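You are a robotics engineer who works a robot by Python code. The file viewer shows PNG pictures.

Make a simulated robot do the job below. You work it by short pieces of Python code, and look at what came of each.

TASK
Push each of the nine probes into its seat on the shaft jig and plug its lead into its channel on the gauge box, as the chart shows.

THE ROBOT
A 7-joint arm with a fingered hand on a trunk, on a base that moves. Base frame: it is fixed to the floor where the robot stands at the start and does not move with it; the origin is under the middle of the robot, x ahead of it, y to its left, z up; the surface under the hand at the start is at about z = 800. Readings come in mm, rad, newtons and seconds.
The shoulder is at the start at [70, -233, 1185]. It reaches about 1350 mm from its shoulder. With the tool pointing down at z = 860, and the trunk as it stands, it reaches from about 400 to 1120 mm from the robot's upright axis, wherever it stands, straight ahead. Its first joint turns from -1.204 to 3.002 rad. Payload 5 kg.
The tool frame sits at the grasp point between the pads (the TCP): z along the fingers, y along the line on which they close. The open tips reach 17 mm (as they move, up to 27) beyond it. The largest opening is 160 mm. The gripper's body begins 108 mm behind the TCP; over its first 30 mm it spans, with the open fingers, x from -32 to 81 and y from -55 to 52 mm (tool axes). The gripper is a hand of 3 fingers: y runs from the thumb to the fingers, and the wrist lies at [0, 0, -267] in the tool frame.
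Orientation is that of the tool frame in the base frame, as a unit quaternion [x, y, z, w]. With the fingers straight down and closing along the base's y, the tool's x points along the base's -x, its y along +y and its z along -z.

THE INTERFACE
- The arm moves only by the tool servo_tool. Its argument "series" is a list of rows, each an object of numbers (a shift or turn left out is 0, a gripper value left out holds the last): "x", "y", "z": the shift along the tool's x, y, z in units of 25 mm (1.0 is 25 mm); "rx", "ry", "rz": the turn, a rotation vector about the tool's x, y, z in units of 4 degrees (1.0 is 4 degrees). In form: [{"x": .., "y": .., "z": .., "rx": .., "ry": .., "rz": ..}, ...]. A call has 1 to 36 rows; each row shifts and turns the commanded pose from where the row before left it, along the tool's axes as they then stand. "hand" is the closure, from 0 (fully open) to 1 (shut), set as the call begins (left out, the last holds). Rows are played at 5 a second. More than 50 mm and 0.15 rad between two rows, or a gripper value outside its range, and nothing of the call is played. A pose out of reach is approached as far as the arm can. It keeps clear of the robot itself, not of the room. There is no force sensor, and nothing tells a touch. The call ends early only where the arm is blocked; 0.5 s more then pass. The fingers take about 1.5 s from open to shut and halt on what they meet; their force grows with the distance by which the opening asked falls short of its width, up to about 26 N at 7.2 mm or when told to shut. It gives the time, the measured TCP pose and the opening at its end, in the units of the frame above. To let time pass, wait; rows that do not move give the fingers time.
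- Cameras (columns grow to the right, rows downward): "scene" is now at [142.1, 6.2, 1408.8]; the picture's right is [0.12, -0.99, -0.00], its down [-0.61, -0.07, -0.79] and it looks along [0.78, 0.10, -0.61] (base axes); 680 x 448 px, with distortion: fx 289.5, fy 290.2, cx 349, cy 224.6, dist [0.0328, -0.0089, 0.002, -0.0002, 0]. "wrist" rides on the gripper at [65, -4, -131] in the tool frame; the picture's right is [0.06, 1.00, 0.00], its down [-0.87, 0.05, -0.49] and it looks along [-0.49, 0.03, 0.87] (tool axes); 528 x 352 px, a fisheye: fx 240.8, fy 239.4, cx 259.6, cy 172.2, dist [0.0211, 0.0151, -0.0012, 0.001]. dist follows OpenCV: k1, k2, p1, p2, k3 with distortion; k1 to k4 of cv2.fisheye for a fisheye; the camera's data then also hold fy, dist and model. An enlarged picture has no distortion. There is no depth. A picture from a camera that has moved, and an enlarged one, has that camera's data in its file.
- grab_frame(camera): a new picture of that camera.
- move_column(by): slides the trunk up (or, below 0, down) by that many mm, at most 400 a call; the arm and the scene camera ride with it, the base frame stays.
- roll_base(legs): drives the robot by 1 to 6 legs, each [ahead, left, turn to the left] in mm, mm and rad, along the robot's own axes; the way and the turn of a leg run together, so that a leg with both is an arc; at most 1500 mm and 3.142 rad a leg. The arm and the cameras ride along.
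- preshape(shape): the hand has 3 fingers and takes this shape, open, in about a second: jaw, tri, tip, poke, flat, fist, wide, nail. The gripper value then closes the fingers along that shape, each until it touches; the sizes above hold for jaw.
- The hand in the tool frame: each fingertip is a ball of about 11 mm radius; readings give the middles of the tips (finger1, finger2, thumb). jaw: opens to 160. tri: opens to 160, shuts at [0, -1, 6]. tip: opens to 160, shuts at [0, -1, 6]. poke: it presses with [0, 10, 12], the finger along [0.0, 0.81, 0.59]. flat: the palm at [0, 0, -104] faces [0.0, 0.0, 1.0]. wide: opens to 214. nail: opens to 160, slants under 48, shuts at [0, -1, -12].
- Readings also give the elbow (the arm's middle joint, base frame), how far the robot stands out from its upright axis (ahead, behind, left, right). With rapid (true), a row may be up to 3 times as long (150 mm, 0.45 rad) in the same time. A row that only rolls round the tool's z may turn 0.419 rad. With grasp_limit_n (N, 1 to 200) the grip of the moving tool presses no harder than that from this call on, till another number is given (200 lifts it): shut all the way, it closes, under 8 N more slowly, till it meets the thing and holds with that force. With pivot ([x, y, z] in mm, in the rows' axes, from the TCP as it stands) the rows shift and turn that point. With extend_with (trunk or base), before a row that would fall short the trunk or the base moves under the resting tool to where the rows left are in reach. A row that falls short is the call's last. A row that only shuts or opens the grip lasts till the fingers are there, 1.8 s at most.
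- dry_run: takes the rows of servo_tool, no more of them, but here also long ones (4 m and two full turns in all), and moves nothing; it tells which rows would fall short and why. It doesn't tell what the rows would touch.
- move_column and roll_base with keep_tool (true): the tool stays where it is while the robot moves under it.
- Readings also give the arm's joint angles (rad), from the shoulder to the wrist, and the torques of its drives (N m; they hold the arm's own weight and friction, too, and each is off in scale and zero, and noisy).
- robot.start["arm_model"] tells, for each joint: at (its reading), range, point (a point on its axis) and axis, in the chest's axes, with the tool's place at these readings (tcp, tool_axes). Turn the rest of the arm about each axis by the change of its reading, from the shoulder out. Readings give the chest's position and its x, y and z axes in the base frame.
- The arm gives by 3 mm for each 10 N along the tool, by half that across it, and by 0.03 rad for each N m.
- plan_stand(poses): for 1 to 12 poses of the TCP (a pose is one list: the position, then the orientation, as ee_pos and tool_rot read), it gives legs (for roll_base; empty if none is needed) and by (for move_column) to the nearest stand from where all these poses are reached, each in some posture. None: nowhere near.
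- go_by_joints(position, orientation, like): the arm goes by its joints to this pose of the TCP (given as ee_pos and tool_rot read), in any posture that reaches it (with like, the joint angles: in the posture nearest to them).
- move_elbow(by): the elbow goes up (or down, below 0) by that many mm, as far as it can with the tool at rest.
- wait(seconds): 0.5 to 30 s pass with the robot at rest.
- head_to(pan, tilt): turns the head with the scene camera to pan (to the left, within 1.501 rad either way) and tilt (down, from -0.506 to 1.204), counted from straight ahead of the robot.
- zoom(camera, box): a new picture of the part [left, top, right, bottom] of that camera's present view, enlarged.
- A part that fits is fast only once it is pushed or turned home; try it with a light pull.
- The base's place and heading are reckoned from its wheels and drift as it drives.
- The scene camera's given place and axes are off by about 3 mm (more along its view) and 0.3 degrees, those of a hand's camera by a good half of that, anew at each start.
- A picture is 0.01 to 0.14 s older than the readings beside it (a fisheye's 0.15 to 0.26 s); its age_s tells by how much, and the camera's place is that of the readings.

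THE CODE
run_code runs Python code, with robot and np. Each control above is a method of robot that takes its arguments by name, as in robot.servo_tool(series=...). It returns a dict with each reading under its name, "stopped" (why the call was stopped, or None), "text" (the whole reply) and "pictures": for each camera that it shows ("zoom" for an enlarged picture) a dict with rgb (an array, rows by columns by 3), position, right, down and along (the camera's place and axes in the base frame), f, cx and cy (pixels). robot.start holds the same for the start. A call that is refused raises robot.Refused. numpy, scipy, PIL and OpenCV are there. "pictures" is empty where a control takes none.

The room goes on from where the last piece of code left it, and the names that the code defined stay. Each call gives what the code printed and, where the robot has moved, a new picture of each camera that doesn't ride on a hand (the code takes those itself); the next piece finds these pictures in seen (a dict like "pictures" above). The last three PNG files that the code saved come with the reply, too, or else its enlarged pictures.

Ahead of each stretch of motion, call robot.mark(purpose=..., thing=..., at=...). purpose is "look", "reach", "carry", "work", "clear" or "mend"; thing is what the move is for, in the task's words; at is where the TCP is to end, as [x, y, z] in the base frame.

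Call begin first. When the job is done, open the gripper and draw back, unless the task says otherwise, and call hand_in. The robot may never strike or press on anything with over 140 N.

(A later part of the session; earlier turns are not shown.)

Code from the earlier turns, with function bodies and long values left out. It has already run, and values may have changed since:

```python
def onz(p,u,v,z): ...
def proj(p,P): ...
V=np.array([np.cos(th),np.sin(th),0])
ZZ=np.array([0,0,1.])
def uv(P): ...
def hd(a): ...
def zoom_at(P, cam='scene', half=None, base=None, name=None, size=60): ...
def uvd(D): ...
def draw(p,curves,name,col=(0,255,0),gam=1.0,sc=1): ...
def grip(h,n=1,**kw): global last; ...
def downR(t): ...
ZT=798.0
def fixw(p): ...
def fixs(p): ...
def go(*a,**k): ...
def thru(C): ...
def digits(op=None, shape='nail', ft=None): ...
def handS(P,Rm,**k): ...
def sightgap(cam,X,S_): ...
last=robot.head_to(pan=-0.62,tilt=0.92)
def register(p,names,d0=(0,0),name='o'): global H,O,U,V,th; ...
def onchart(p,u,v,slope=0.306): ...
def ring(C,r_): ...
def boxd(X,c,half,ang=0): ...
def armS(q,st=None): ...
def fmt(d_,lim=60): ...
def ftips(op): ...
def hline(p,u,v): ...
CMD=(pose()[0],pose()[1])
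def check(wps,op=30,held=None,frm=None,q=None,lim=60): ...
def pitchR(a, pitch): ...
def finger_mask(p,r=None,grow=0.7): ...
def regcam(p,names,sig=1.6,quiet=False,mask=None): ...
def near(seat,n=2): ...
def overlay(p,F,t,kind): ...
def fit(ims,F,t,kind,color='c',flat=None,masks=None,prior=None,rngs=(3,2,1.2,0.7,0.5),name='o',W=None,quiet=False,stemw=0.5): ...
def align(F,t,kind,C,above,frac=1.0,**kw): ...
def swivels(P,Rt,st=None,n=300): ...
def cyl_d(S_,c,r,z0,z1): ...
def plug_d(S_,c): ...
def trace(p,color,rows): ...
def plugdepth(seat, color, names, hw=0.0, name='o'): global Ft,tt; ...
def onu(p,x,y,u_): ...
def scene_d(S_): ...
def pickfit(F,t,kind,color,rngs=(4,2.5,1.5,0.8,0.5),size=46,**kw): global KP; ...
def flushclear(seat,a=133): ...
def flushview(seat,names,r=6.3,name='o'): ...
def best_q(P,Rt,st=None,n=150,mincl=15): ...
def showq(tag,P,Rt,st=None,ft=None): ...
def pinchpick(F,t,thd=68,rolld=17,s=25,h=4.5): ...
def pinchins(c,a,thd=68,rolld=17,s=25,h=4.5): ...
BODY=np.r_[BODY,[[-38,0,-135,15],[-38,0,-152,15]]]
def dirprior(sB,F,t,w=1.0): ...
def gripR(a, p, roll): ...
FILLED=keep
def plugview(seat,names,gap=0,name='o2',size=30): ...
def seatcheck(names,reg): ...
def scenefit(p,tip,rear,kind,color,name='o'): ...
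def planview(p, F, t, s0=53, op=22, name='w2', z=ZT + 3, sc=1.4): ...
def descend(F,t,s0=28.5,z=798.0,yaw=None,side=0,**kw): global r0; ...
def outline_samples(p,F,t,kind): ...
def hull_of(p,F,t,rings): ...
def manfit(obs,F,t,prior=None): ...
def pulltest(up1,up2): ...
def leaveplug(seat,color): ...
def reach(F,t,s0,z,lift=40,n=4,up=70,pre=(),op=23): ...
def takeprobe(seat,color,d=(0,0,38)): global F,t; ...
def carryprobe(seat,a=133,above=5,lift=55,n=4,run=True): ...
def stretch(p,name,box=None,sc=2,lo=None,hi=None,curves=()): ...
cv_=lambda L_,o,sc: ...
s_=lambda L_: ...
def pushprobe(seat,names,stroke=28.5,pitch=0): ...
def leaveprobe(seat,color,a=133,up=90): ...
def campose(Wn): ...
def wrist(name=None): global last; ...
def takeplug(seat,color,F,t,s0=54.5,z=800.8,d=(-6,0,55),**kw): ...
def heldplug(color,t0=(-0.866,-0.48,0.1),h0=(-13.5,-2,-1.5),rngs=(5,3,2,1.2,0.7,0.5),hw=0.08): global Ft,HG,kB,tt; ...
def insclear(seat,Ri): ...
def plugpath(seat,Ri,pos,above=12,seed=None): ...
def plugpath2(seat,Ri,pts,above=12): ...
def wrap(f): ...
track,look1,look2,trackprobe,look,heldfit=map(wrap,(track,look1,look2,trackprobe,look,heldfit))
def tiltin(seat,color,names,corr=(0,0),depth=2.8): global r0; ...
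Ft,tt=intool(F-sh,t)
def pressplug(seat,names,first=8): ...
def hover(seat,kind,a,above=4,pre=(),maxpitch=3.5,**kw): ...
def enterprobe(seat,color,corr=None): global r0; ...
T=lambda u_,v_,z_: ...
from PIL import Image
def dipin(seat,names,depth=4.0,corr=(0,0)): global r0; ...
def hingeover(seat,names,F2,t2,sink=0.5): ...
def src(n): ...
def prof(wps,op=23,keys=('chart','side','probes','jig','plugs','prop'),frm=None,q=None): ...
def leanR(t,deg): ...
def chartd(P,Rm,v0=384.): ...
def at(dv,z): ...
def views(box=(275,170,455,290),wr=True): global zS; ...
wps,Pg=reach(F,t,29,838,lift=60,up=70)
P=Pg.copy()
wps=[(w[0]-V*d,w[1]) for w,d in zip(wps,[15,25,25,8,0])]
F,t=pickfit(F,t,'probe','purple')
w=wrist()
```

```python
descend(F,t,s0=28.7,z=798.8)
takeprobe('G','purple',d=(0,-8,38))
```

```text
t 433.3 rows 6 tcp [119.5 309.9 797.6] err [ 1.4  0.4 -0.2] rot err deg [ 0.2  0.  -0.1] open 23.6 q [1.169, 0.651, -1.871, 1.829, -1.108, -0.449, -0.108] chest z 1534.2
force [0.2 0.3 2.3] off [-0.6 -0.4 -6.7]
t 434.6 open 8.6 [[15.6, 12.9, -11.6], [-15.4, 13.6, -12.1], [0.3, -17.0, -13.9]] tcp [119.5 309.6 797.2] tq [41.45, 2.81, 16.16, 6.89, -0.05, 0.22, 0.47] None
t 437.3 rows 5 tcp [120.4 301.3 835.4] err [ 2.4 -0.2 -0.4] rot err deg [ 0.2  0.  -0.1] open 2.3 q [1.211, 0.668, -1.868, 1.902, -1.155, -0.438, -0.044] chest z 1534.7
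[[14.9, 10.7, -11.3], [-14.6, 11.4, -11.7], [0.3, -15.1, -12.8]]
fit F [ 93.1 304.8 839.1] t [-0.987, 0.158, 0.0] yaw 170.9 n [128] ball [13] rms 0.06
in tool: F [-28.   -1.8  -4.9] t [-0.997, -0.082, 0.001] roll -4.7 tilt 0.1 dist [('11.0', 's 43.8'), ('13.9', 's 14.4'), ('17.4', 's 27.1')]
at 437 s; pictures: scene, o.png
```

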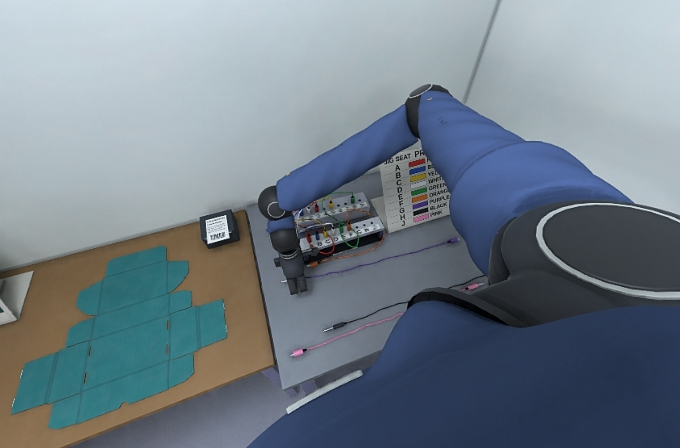

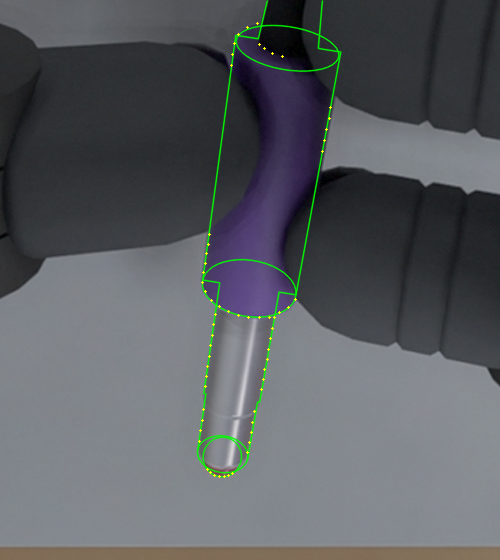

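```python
wps=carryprobe('G',a=133,lift=70,run=False)
wps=[(w[0]-V*d,w[1]) for w,d in zip(wps,[40,50,35]+[0]*5)]
check(wps,op=4,lim=70,held=(Ft,tt))
for w in wps: print(uv(w[0]),uvd(w[1][:,2]*100),uvd(w[1][:,0]*100))
go(wps,dry=True,wmax=0.148);
```

```text
rows 30 hand {'table': 42, 'jig': 9, 'chart': 54, 'probes': 18} arm {'table': 94, 'side': 84} joint margin 0.33 q end [0.36, 1.22, -1.57, 1.69, 1.03, 0.28, 2.61] elbow [ 793.   43. 1323.]
rows 30 hand {'table': 42, 'jig': 3, 'chart': 54, 'probes': 18} arm {'table': 94, 'side': 79} joint margin 0.33 q end [0.41, 1.21, -1.64, 1.68, 1.06, 0.27, 2.61] elbow [ 790.   51. 1325.]
[184.  288.3 926.4] [-43.8  -7.  -89.6] [ 38.8 -91.4 -11.9]
[250.1 305.2 982.1] [-73.8  15.9 -65.6] [-43.9 -85.1  28.8]
[ 316.1  347.1 1002.7] [-79.2  50.  -35. ] [-54.2 -31.5  77.9]
[382.1 409.  988.4] [-68.2  73.1  -0.1] [-6.1 -5.5 99.7]
[376.6 414.8 941.4] [-68.2  73.1  -0.1] [-6.1 -5.5 99.7]
dry 29 every row is in reach
fingertips at the last pose, as now bent (base frame): [[939.0, 68.0, 957.0], [940.0, 66.0, 927.0], [918.0, 81.0, 940.0]]
at 437 s; pictures: scene
```

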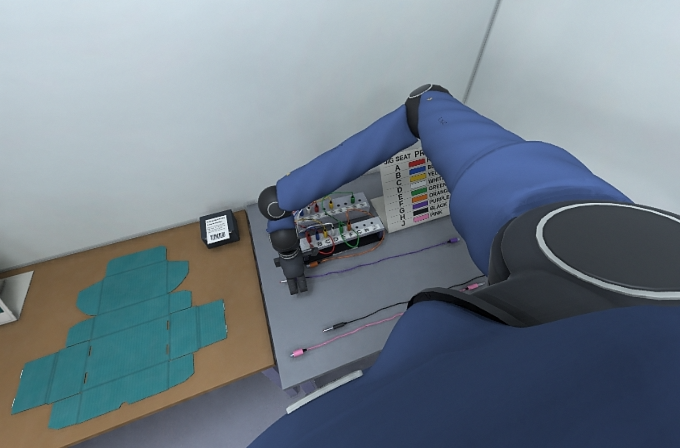

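```python
go(wps,hold=2,wmax=0.148);print(uv(last['elbow']))
F,t,C=look('G','probe','purple')
w=views()
```

```text
t 444.1 rows 31 tcp [379.8 415.6 941.5] err [3.2 0.8 0.1] rot err deg [ 0.2 -0.1 -0.3] open 1.8 q [0.417, 1.227, -1.635, 1.702, 1.052, 0.262, 2.604] chest z 1534.6
[ 790.6   47.3 1331.8]
  reg ['G', 'H', 'J'] shift [-1.5  1.1 -0.2] max res 1.1
  reg ['H', 'J', '4', '6', '7', '9'] shift [-0.2 -0.5  0.7] max res 1.0
fit F [383.2 413.8 913.4] t [-0.002, 0.037, -0.999] yaw 92.3 n [122, 48] ball [12, 0] rms 0.14
in tool: F [-27.3  -1.2  -5.4] t [-0.998, -0.058, 0.027] roll -3.3 tilt 1.6 dist [('10.6', 's 43.0'), ('14.3', 's 13.0'), ('16.2', 's 26.8')]
tip-hole [2.7 4.2 4.3] lean [-0.1  2.1]
at 444 s; pictures: scene, o.png, z.png, w.png
```

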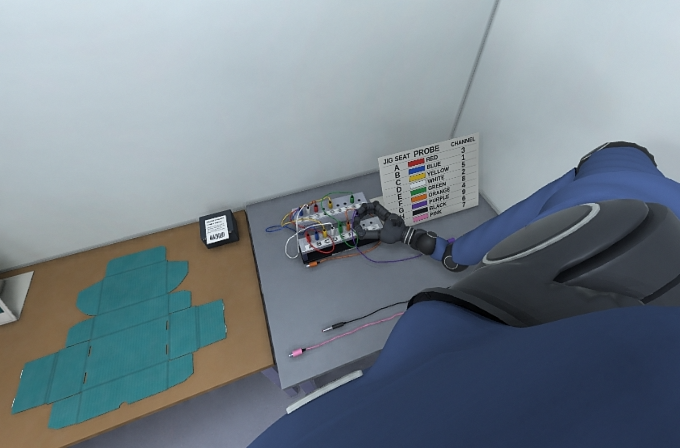

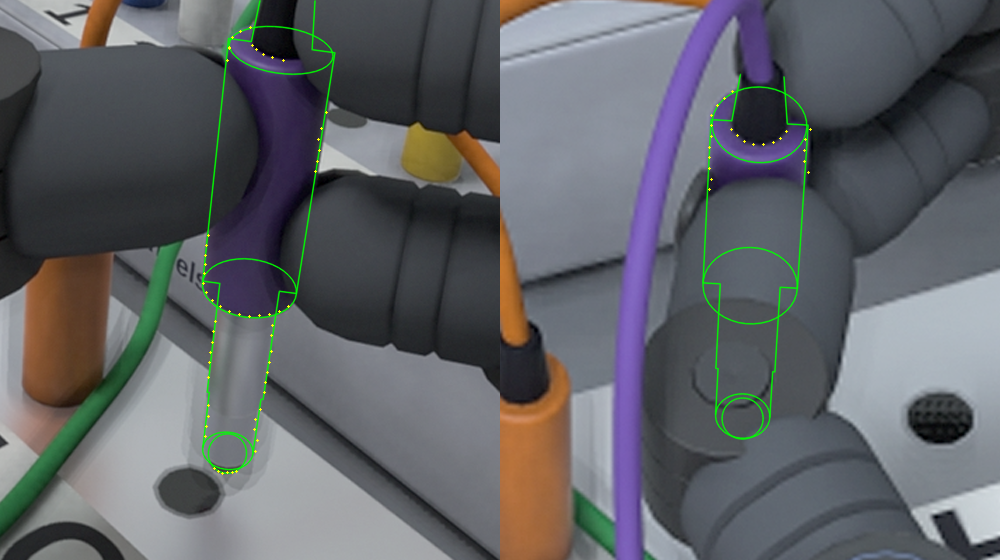

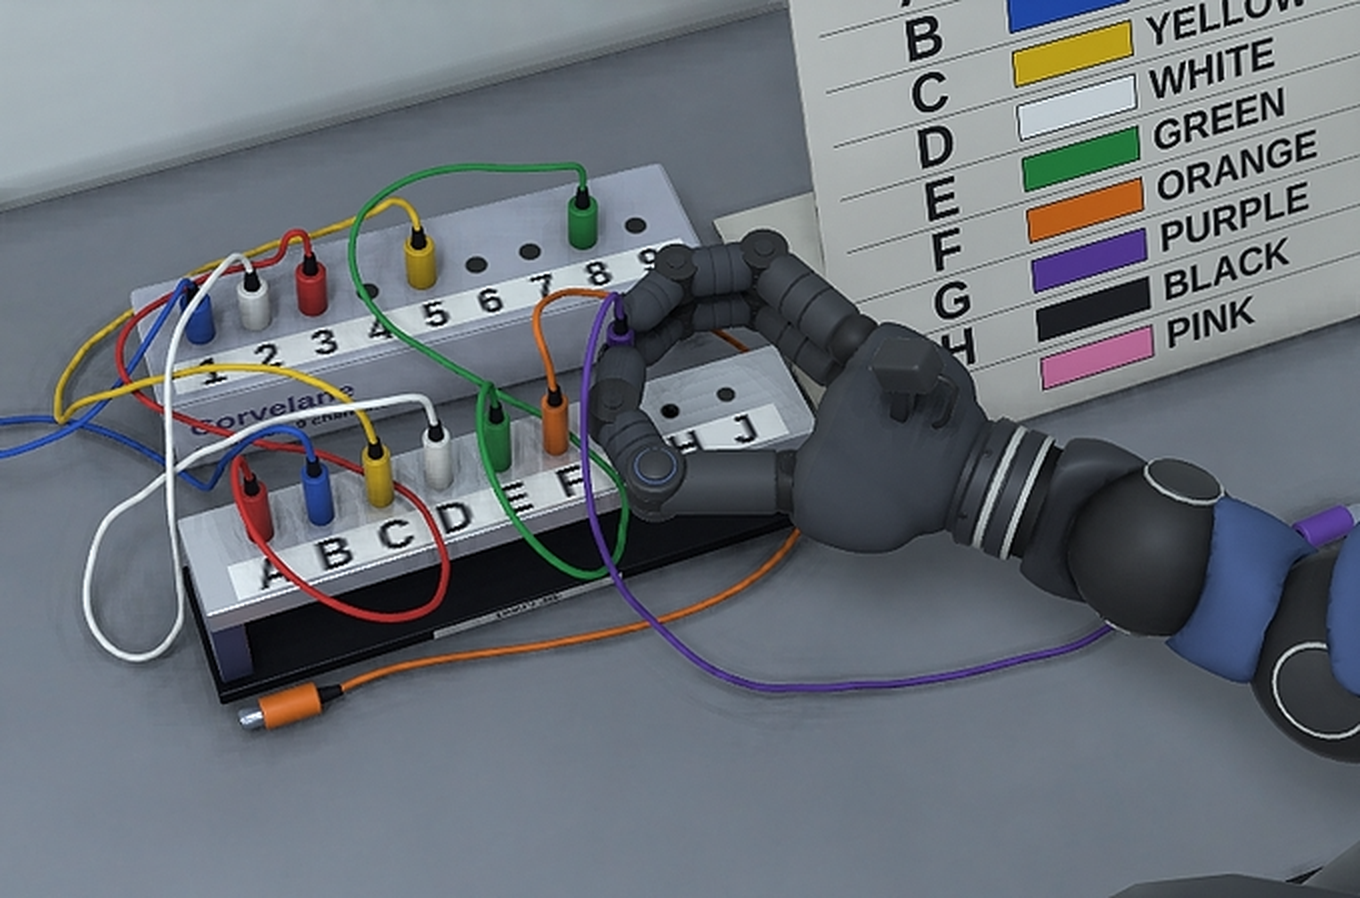

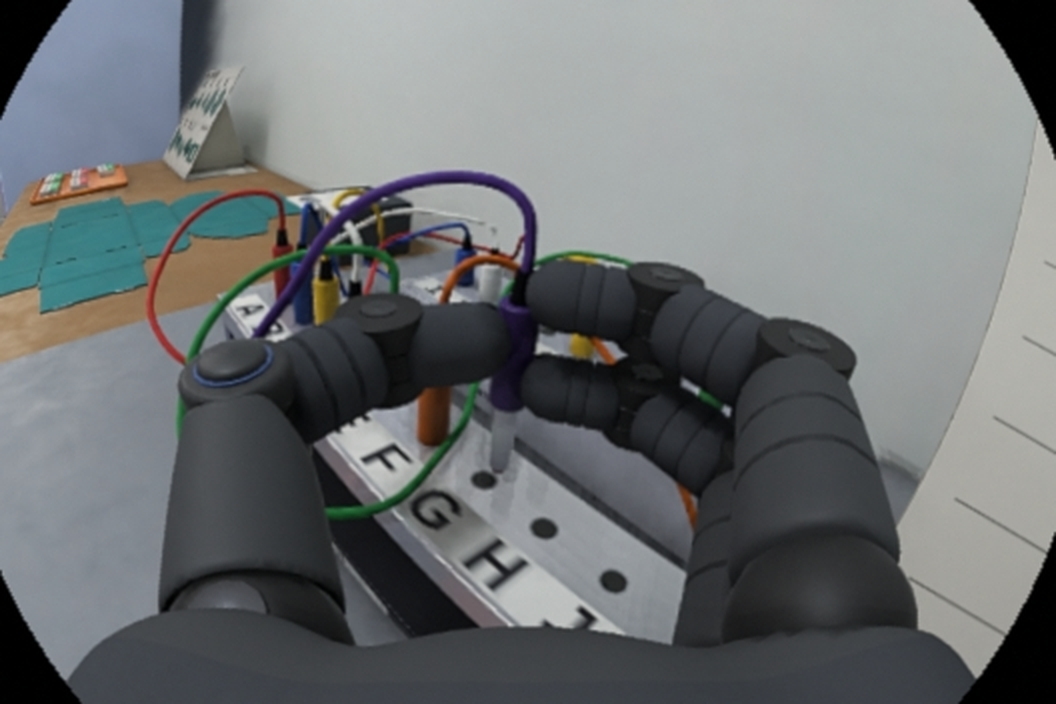

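```python
align(F,t,'probe',C,3.0,frac=0.4,hold=2,vmax=8)
F,t,C=look('G','probe','purple')
```

```text
shift [-2.7 -4.2 -1.3] turn 0.9
t 445.0 rows 4 tcp [376.1 411.6 940.1] err [2.2 0.2 0. ] rot err deg [-0.  -0.2 -0.2] open 1.8 q [0.415, 1.229, -1.635, 1.712, 1.042, 0.251, 2.597] chest z 1534.6
  reg ['G', 'H', 'J'] shift [-0.   0.4 -0.4] max res 0.7
  reg ['H', 'J', '4', '6', '7', '9'] shift [-0.1  0.1  0.1] max res 0.9
fit F [380.5 410.  912.2] t [0.005, 0.037, -0.999] yaw 81.8 n [114, 45] ball [9, 0] rms 0.14
in tool: F [-27.3  -1.3  -5.3] t [-0.998, -0.047, 0.033] roll -2.7 tilt 1.9 dist [('11.0', 's 42.9'), ('14.4', 's 13.0'), ('15.9', 's 27.0')]
tip-hole [0.2 0.5 3. ] lean [0.3 2.1]
at 445 s; pictures: scene, o.png
```

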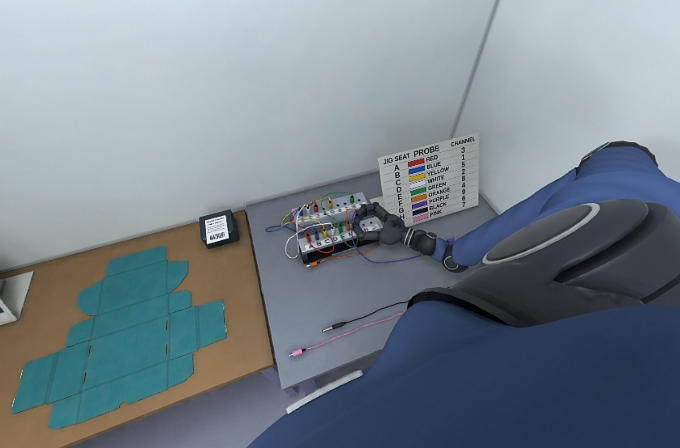

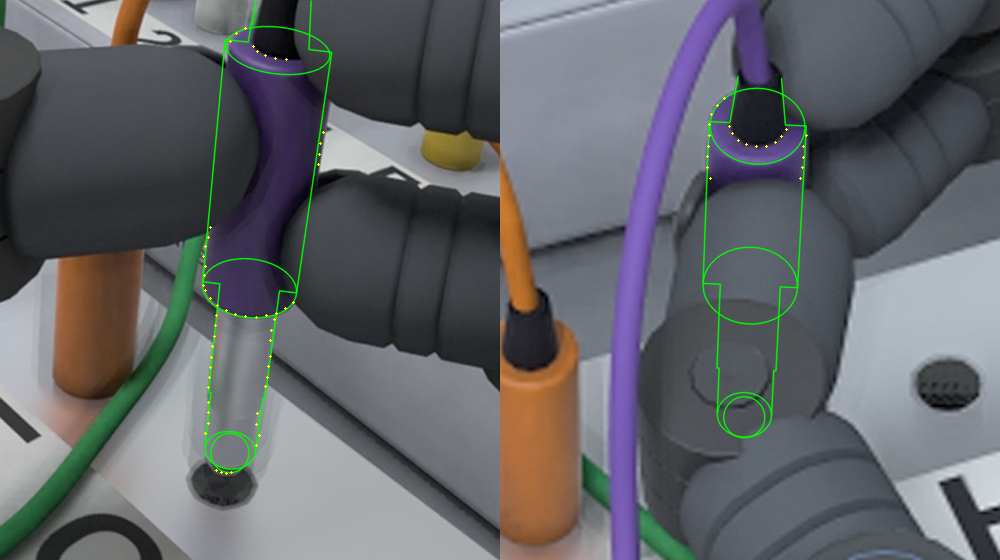

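```python
ok=enterprobe('G','purple');print(ok)
if ok: pushprobe('G',['H','J'],stroke=29,pitch=2.5)
else: trackprobe('G',['H','J'])
```

```text
t 446.5 rows 4 tcp [376.8 412.8 929.5] err [ 3.1  1.8 -0.5] rot err deg [-0.  -0.2 -0.2] open 1.8 q [0.424, 1.211, -1.658, 1.686, 1.059, 0.255, 2.608] chest z 1535.2
[ 0.6 -1.2  0.7]
True
pitch -3.2 {'jig': 4, 'probes': 11}
t 448.0 rows 6 tcp [375.1 412.9 903.5] err [1.4 1.9 2.5] rot err deg [ 0.1 -0.1 -0.1] open 1.4 q [0.417, 1.192, -1.653, 1.651, 1.026, 0.246, 2.615] chest z 1534.2
[-1.8  0.1  8.5]
t 449.1 rows 5 tcp [375.  413.4 903.3] err [1.3 2.3 9.5] rot err deg [ 0.3 -0.3 -0.1] open 1.5 q [0.415, 1.187, -1.649, 1.642, 1.025, 0.248, 2.616] chest z 1536.8
[ 0.4 -1.1 25.9]
  reg ['H', 'J'] shift [-0.2 -0.1 -0.2] max res 0.4
at 449 s; pictures: scene, o.png
```

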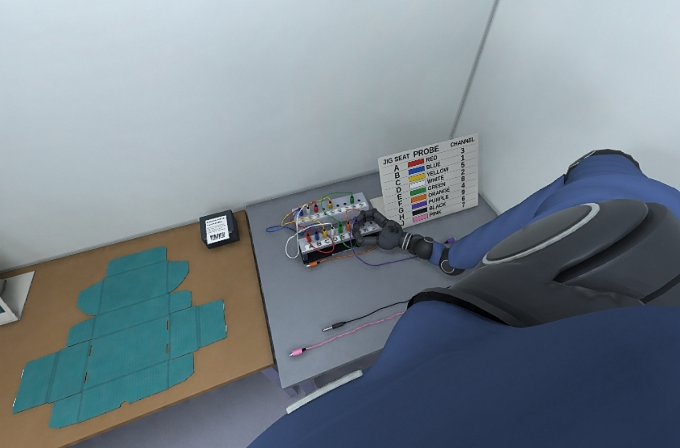

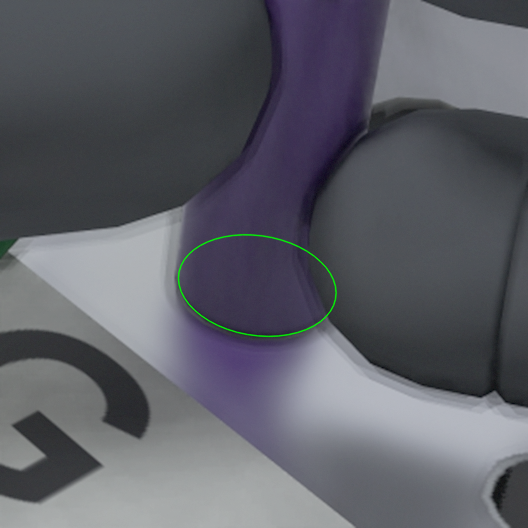

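```python
pulltest(9,4);flushview('G',['H','J'])
w=views()
```

```text
unloaded [0.9 1.7 0.4] [377.1 412.1 903.9]
pull [ 2.1  1.2 -3.3] [376.9 411.8 904.2]
  reg ['H', 'J'] shift [ 0.   0.3 -0.8] max res 0.8
at 451 s; pictures: scene, o.png, z.png, w.png
```

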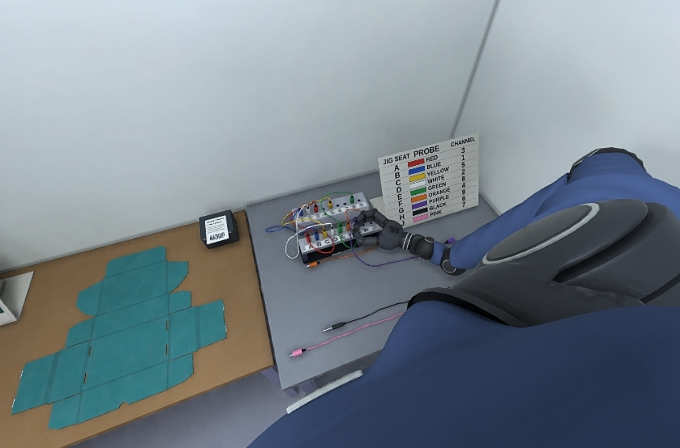

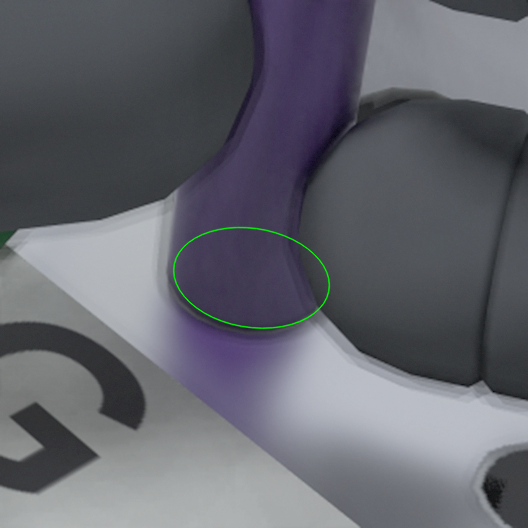

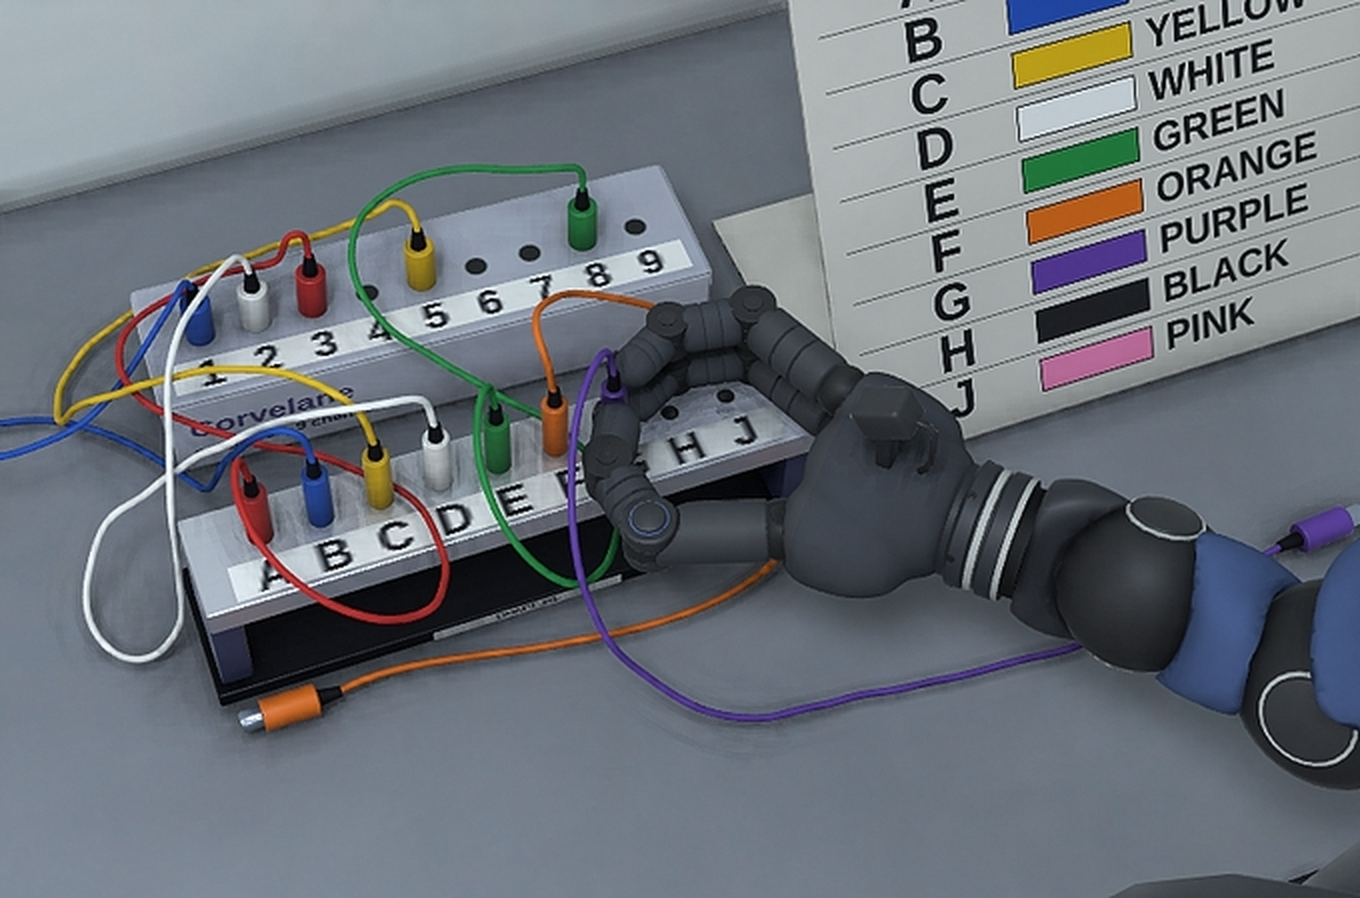

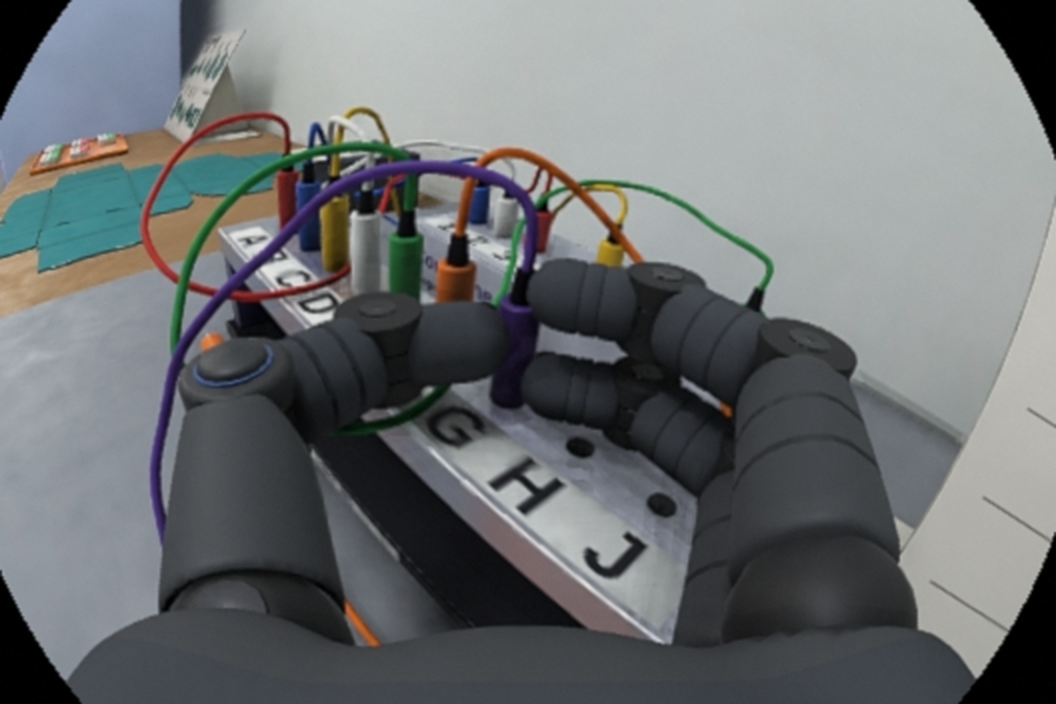

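```python
FILLED.add('G')
z2=fixs(robot.zoom(camera='scene',box=[430,225,475,255])['pictures']['zoom']);Image.fromarray(z2['rgb']).save('z2.png')
A=onz(zS,1365/2,513/2,ZT+8);B=onz(zS,1282/2,545/2,ZT+8);print(uv(A),uv(B))
F,t=scenefit(zS,(1365/2,513/2),(1282/2,545/2),'plug','purple')
P0,R0=CMD
pre=[(P0-hd(133)*8+ZZ*6,R0),(P0-hd(133)*42+ZZ*12,R0),(P0-hd(133)*70+ZZ*80,R0)]
wps,Pg=reach(F,t,54,845,lift=50,up=50,pre=pre)
for w in wps: print(uv(w[0]),uvd(w[1][:,2]*100),uvd(w[1][:,0]*100))
go(wps,dry=True,wmax=0.148);
```

```text
[746.6 268.2 806. ] [695.5 266.3 806. ]
fit F [733.6 268.5 806. ] t [0.998, 0.06, -0.0] yaw 3.5 n [157] ball [0] rms 0.14
rows 18 hand {'table': 47, 'box': 82, 'jig': 12, 'chart': 43, 'probes': 12, 'prop': 100} arm {'table': 77, 'side': 52} joint margin 0.38 q end [0.47, 1.54, -1.26, 1.83, -0.81, -0.2, 1.97] elbow [ 850.    7. 1499.]
[379.2 405.2 910.8] [-68.1  73.   -5.6] [-9.1 -0.9 99.6]
[402.4 380.3 916.8] [-68.1  73.   -5.6] [-9.1 -0.9 99.6]
[421.5 359.8 984.8] [-68.1  73.   -5.6] [-9.1 -0.9 99.6]
[486.  336.2 999.8] [-67.4  61.3 -41.2] [-43.5  12.1  89.2]
[550.6 312.5 989.9] [-53.7  43.8 -72.1] [-74.3  15.9  65. ]
[615.1 288.9 954.9] [-29.5  22.6 -92.8] [-94.2   9.6  32.3]
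[679.7 265.2 895. ] [   0.    0. -100.] [-99.8  -6.    0. ]
[679.7 265.2 845. ] [   0.    0. -100.] [-99.8  -6.    0. ]
dry 17 every row is in reach
fingertips at the last pose, as now bent (base frame): [[852.0, -225.0, 854.0], [860.0, -254.0, 855.0], [831.0, -246.0, 857.0]]
at 451 s; pictures: scene, z2.png, o.png
```

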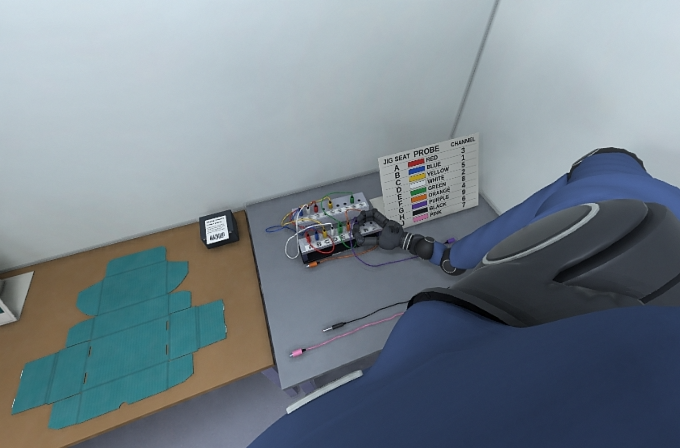

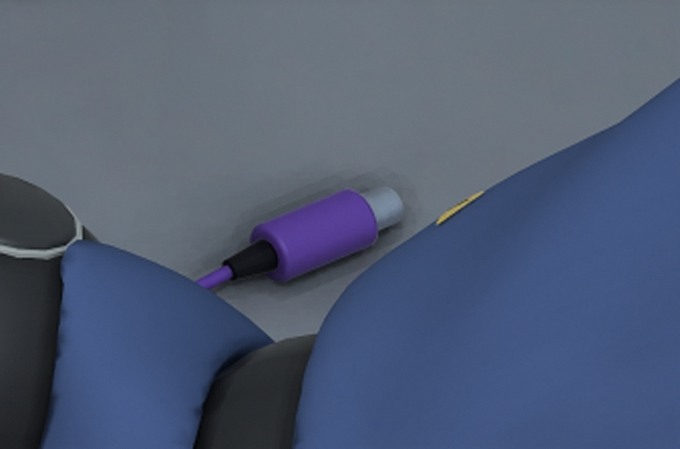

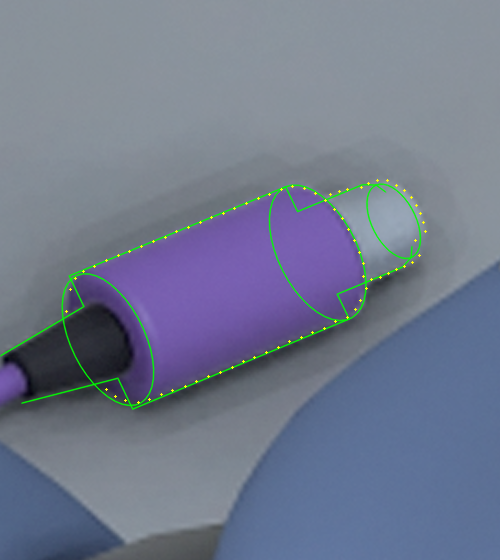

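```python
robot.mark(purpose='clear',thing='purple probe',at=[float(x) for x in pre[-1][0]])
grip(0.86,grasp_limit_n=24)
go(wps[:3],ease=False,show=False)
robot.mark(purpose='reach',thing='purple plug',at=[float(x) for x in (Pg[0],Pg[1],801)])
go(wps[3:],hold=1,wmax=0.148);print(uv(last['elbow']),last['fingertips'])
F,t=pickfit(F,t,'plug','purple',stemw=1)
planview(fixw(zoom_at(F-t*35,'wrist',size=60)),F,t,s0=54.5)
w=views()
```

```text
t 452.4 open 21.5 [[15.6, 22.2, -11.1], [-15.1, 21.7, -11.5], [0.0, -23.3, -12.8]] tcp [376.4 411.8 905.5] tq [15.87, 31.5, 10.31, 7.14, 3.17, 0.8, 0.42] None
t 457.8 rows 15 tcp [679.8 265.  843.5] err [ 0.1 -0.2 -1.5] rot err deg [ 0.  -0.3 -0.3] open 21.8 q [0.449, 1.559, -1.222, 1.847, -0.815, -0.211, 1.983] chest z 1532.3
[ 854.     1.3 1502. ] [[15.6, 22.2, -11.1], [-15.1, 21.7, -11.5], [0.0, -23.3, -12.8]]
fit F [735.2 270.7 806. ] t [0.998, 0.068, 0.0] yaw 3.9 n [136] ball [0] rms 0.13
at 458 s; pictures: scene, w2.png, z.png, w.png
```

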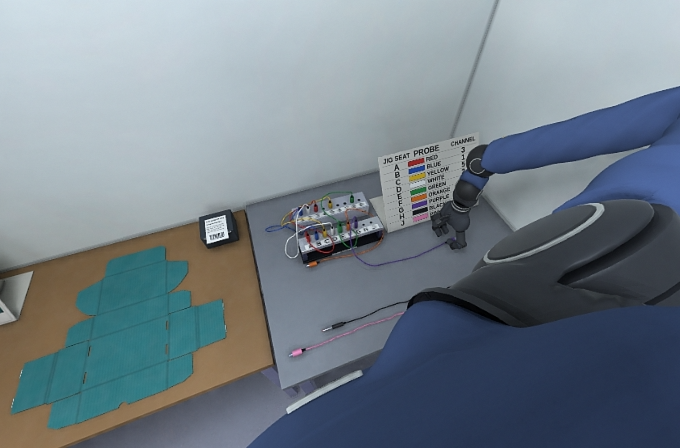

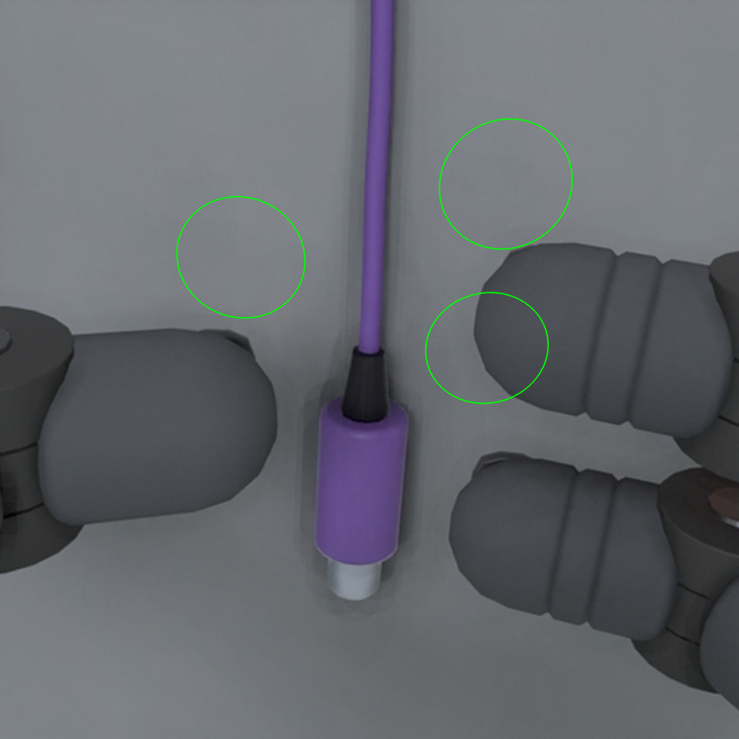

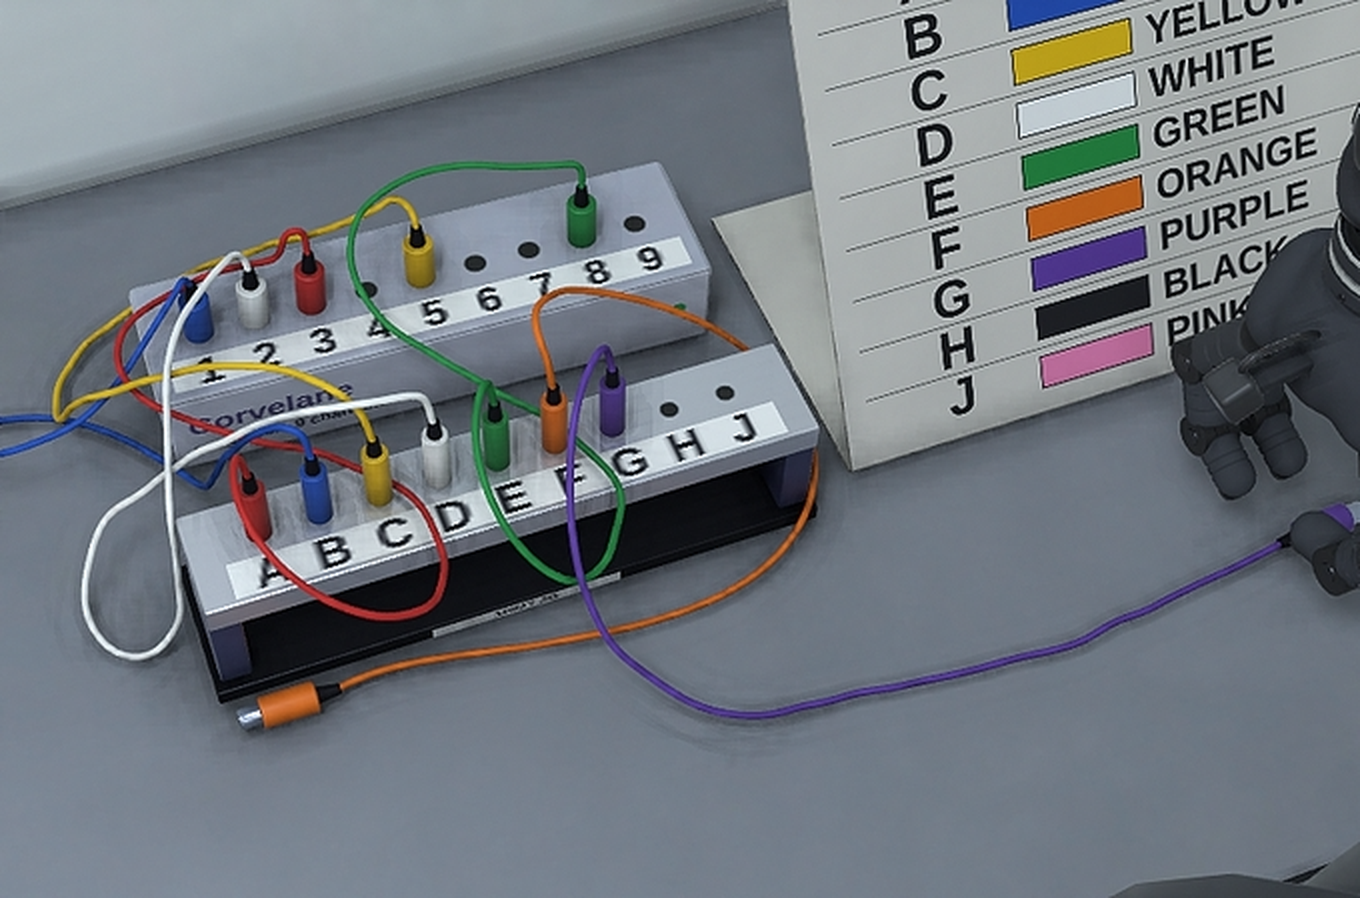

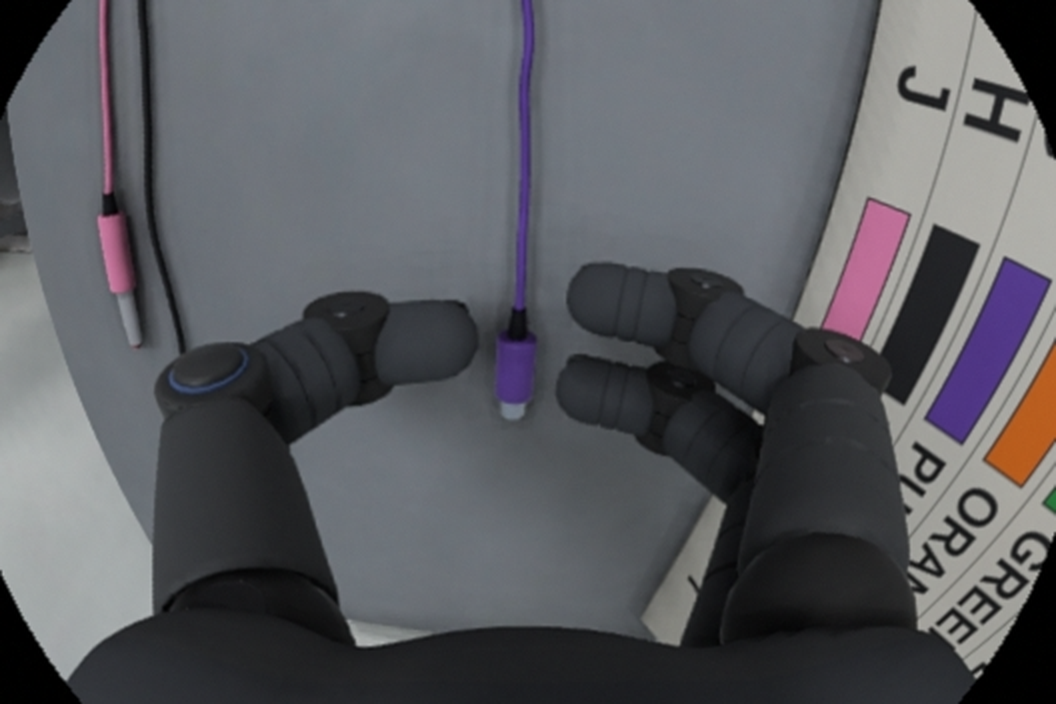

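```python
F,t=pickfit(F,t,'plug','purple',stemw=1)
k=fixw(zoom_at(F-t*20,'wrist',size=30))
cs=[proj(k,np.array([F-t*s+ZZ*h+np.cross(ZZ,t)*a for a in np.linspace(-7,7,5)])) for s,h in [(0,8),(29,8),(41,2.8),(38,2.8)]]
draw(k,cs,'w2',gam=0.6,sc=1.4)
```

```text
fit F [735.2 270.6 806. ] t [0.998, 0.066, 0.0] yaw 3.8 n [139] ball [0] rms 0.14
at 458 s; pictures: o.png, w2.png
```

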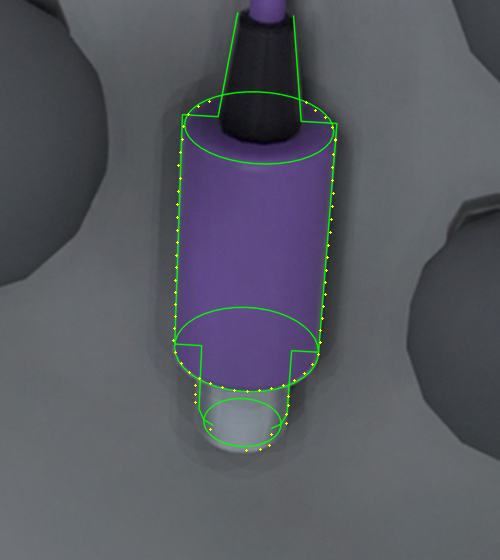

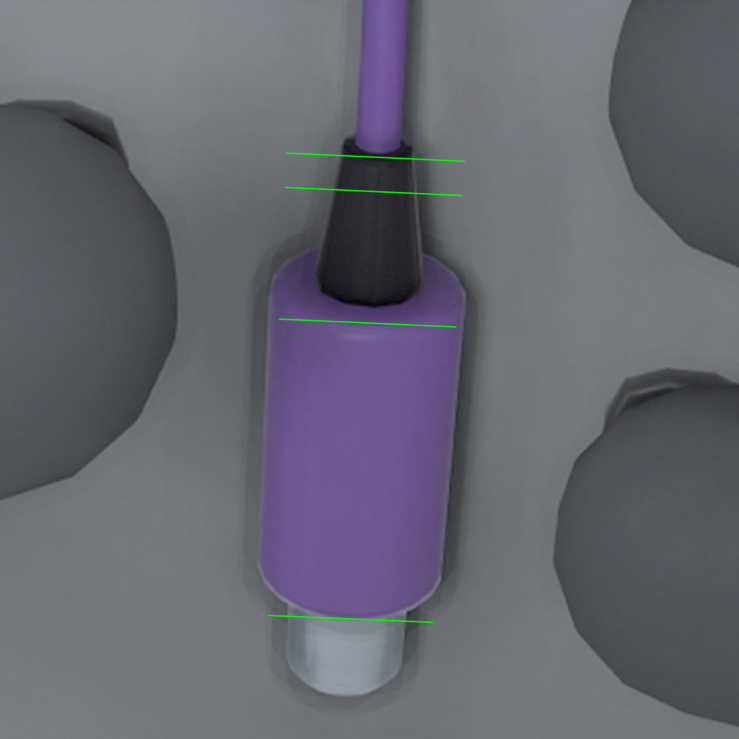

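```python
takeplug('9','purple',F,t,z=800.0)
F,t=heldplug('purple',t0=(-0.85,-0.5,0.14),h0=(-14,-3,-2),hw=0.25)
w=wrist();Image.fromarray(w['rgb']).resize((1056,704),Image.LANCZOS).save('w.png')
```

```text
t 459.1 rows 6 tcp [681.8 267.1 799.3] err [1.9 0.4 0.3] rot err deg [ 0.  -0.2 -0. ] open 22.1 q [0.421, 1.496, -1.236, 1.77, -0.771, -0.218, 1.937] chest z 1532.5
force [-0.7 -0.   3.6] off [ 1.   0.1 -6.7]
t 460.4 open 0.0 [[14.6, 7.0, -10.6], [-15.2, 9.1, -11.0], [-0.5, -10.9, -13.0]] tcp [682.  266.8 799.3] tq [13.84, 37.1, 12.86, 3.3, 0.14, 0.07, 0.52] None
t 462.9 rows 7 tcp [675.1 267.3 853.6] err [ 1.3  0.6 -0.4] rot err deg [ 0.  -0.3 -0. ] open 0.0 q [0.442, 1.564, -1.197, 1.861, -0.834, -0.211, 1.986] chest z 1532.3
[[14.3, 4.2, -13.5], [-15.4, 7.4, -11.5], [-0.2, -8.9, -14.4]]
fit F [728.4 250.1 850.4] t [0.913, -0.388, -0.127] yaw -23.1 n [71] ball [0] rms 0.16
in tool: F [-51.  -20.2   1.4] t [-0.885, -0.449, 0.124] roll -26.9 tilt 7.1 dist [('9.9', 's 70.6'), ('11.2', 's 45.5'), ('16.0', 's 52.0')]
hinge [-14.8  -1.8  -3.7]
at 463 s; pictures: scene, o.png, w.png
```

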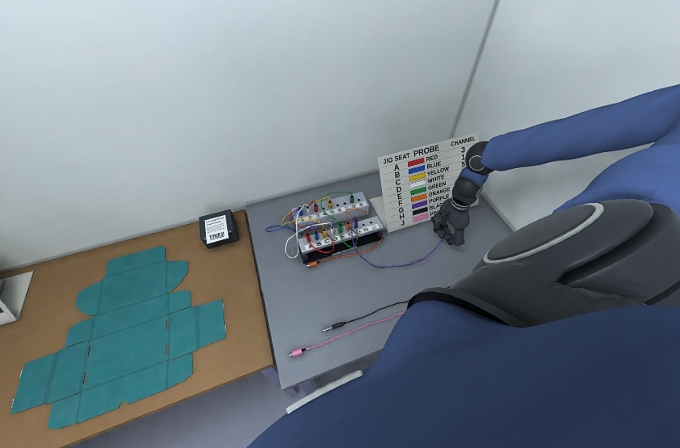

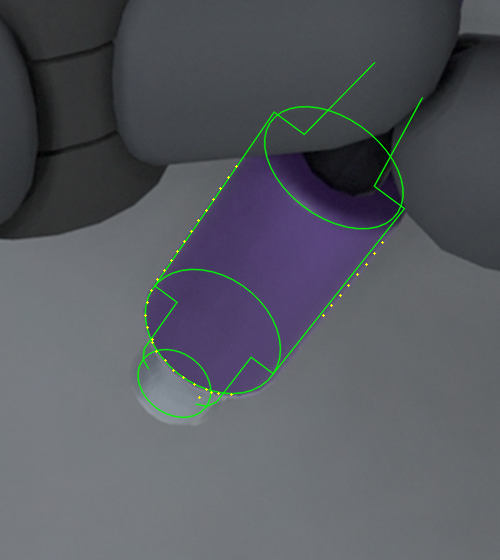

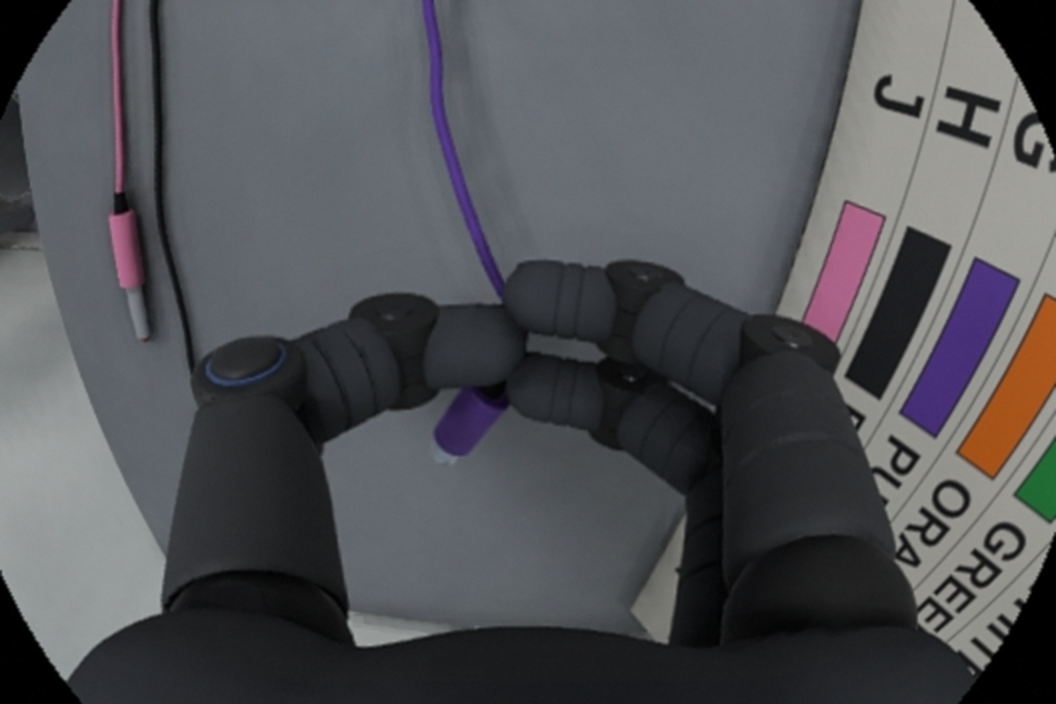

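```python
for a in (75,85,95):
    for p_ in (22,26,30):
        print(a,p_,end='');insclear('9',gripR(a,p_,-27))
Ri=gripR(88,26,-27)
wps=plugpath2('9',Ri,[(520,290,1010,110,70,-50),(340,370,1200,125,50,-35),(180,460,1290,125,40,-28),(210,480,1160,115,35,-28),(350,500,1040,98,30,-27)])
go(wps,dry=True,wmax=0.148);
```

```text
75 22 lean [ -3.7 -14.4] tilted {'box': 39, 'chart': 20, 'probes': 13, 'plugs': -3} home {'box': 28, 'jig': 35, 'chart': 20, 'probes': -3, 'plugs': -9}
75 26 lean [ -4.7 -18.3] tilted {'chart': 21, 'probes': 24, 'plugs': -2} home {'box': 31, 'chart': 20, 'probes': 7, 'plugs': -9}
75 30 lean [ -5.7 -22.1] tilted {'chart': 22, 'probes': 35, 'plugs': 0} home {'box': 32, 'chart': 20, 'probes': 18, 'plugs': -9}
85 22 lean [ -1.2 -14.8] tilted {'box': 39, 'chart': 16, 'probes': 18, 'plugs': -4} home {'box': 29, 'jig': 35, 'chart': 14, 'probes': 7, 'plugs': -4}
85 26 lean [ -1.5 -18.8] tilted {'chart': 17, 'probes': 27, 'plugs': -4} home {'box': 31, 'chart': 14, 'probes': 14, 'plugs': -4}
85 30 lean [ -1.8 -22.8] tilted {'chart': 18, 'probes': 37, 'plugs': -3} home {'box': 32, 'chart': 14, 'probes': 22, 'plugs': -4}
95 22 lean [  1.4 -14.8] tilted {'box': 39, 'chart': 9, 'probes': 31, 'plugs': -2} home {'box': 29, 'jig': 35, 'chart': 6, 'probes': 23, 'plugs': 1}
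95 26 lean [  1.7 -18.8] tilted {'chart': 10, 'probes': 38, 'plugs': -3} home {'box': 31, 'chart': 6, 'probes': 28, 'plugs': 1}
95 30 lean [  2.1 -22.8] tilted {'chart': 12, 'plugs': -4} home {'box': 32, 'chart': 7, 'probes': 33, 'plugs': 0}
rows 30 hand {'table': 67, 'box': 51, 'jig': 67, 'chart': 9, 'probes': 40, 'plugs': 8} arm {'side': 56, 'probes': 100} joint margin -23.00 q end [-0.19, 0.36, 0.16, 1.85, -0.0, -0.63, 1.53] elbow [ 530. -175. 1013.]
dry 30 would fall short: row 16, 17 (row 16: joint 5, 7 at its end (1 is at the shoulder); short by 22.0 mm and 0.017 rad; another posture of the arm reaches the last pose; with extend_with the robot looks for a place from which the rows are in reach)
fingertips at the last pose, as now bent (base frame): [[1101.0, 48.0, 949.0], [1093.0, 31.0, 925.0], [1090.0, 53.0, 931.0]]
at 463 s; pictures: scene
```

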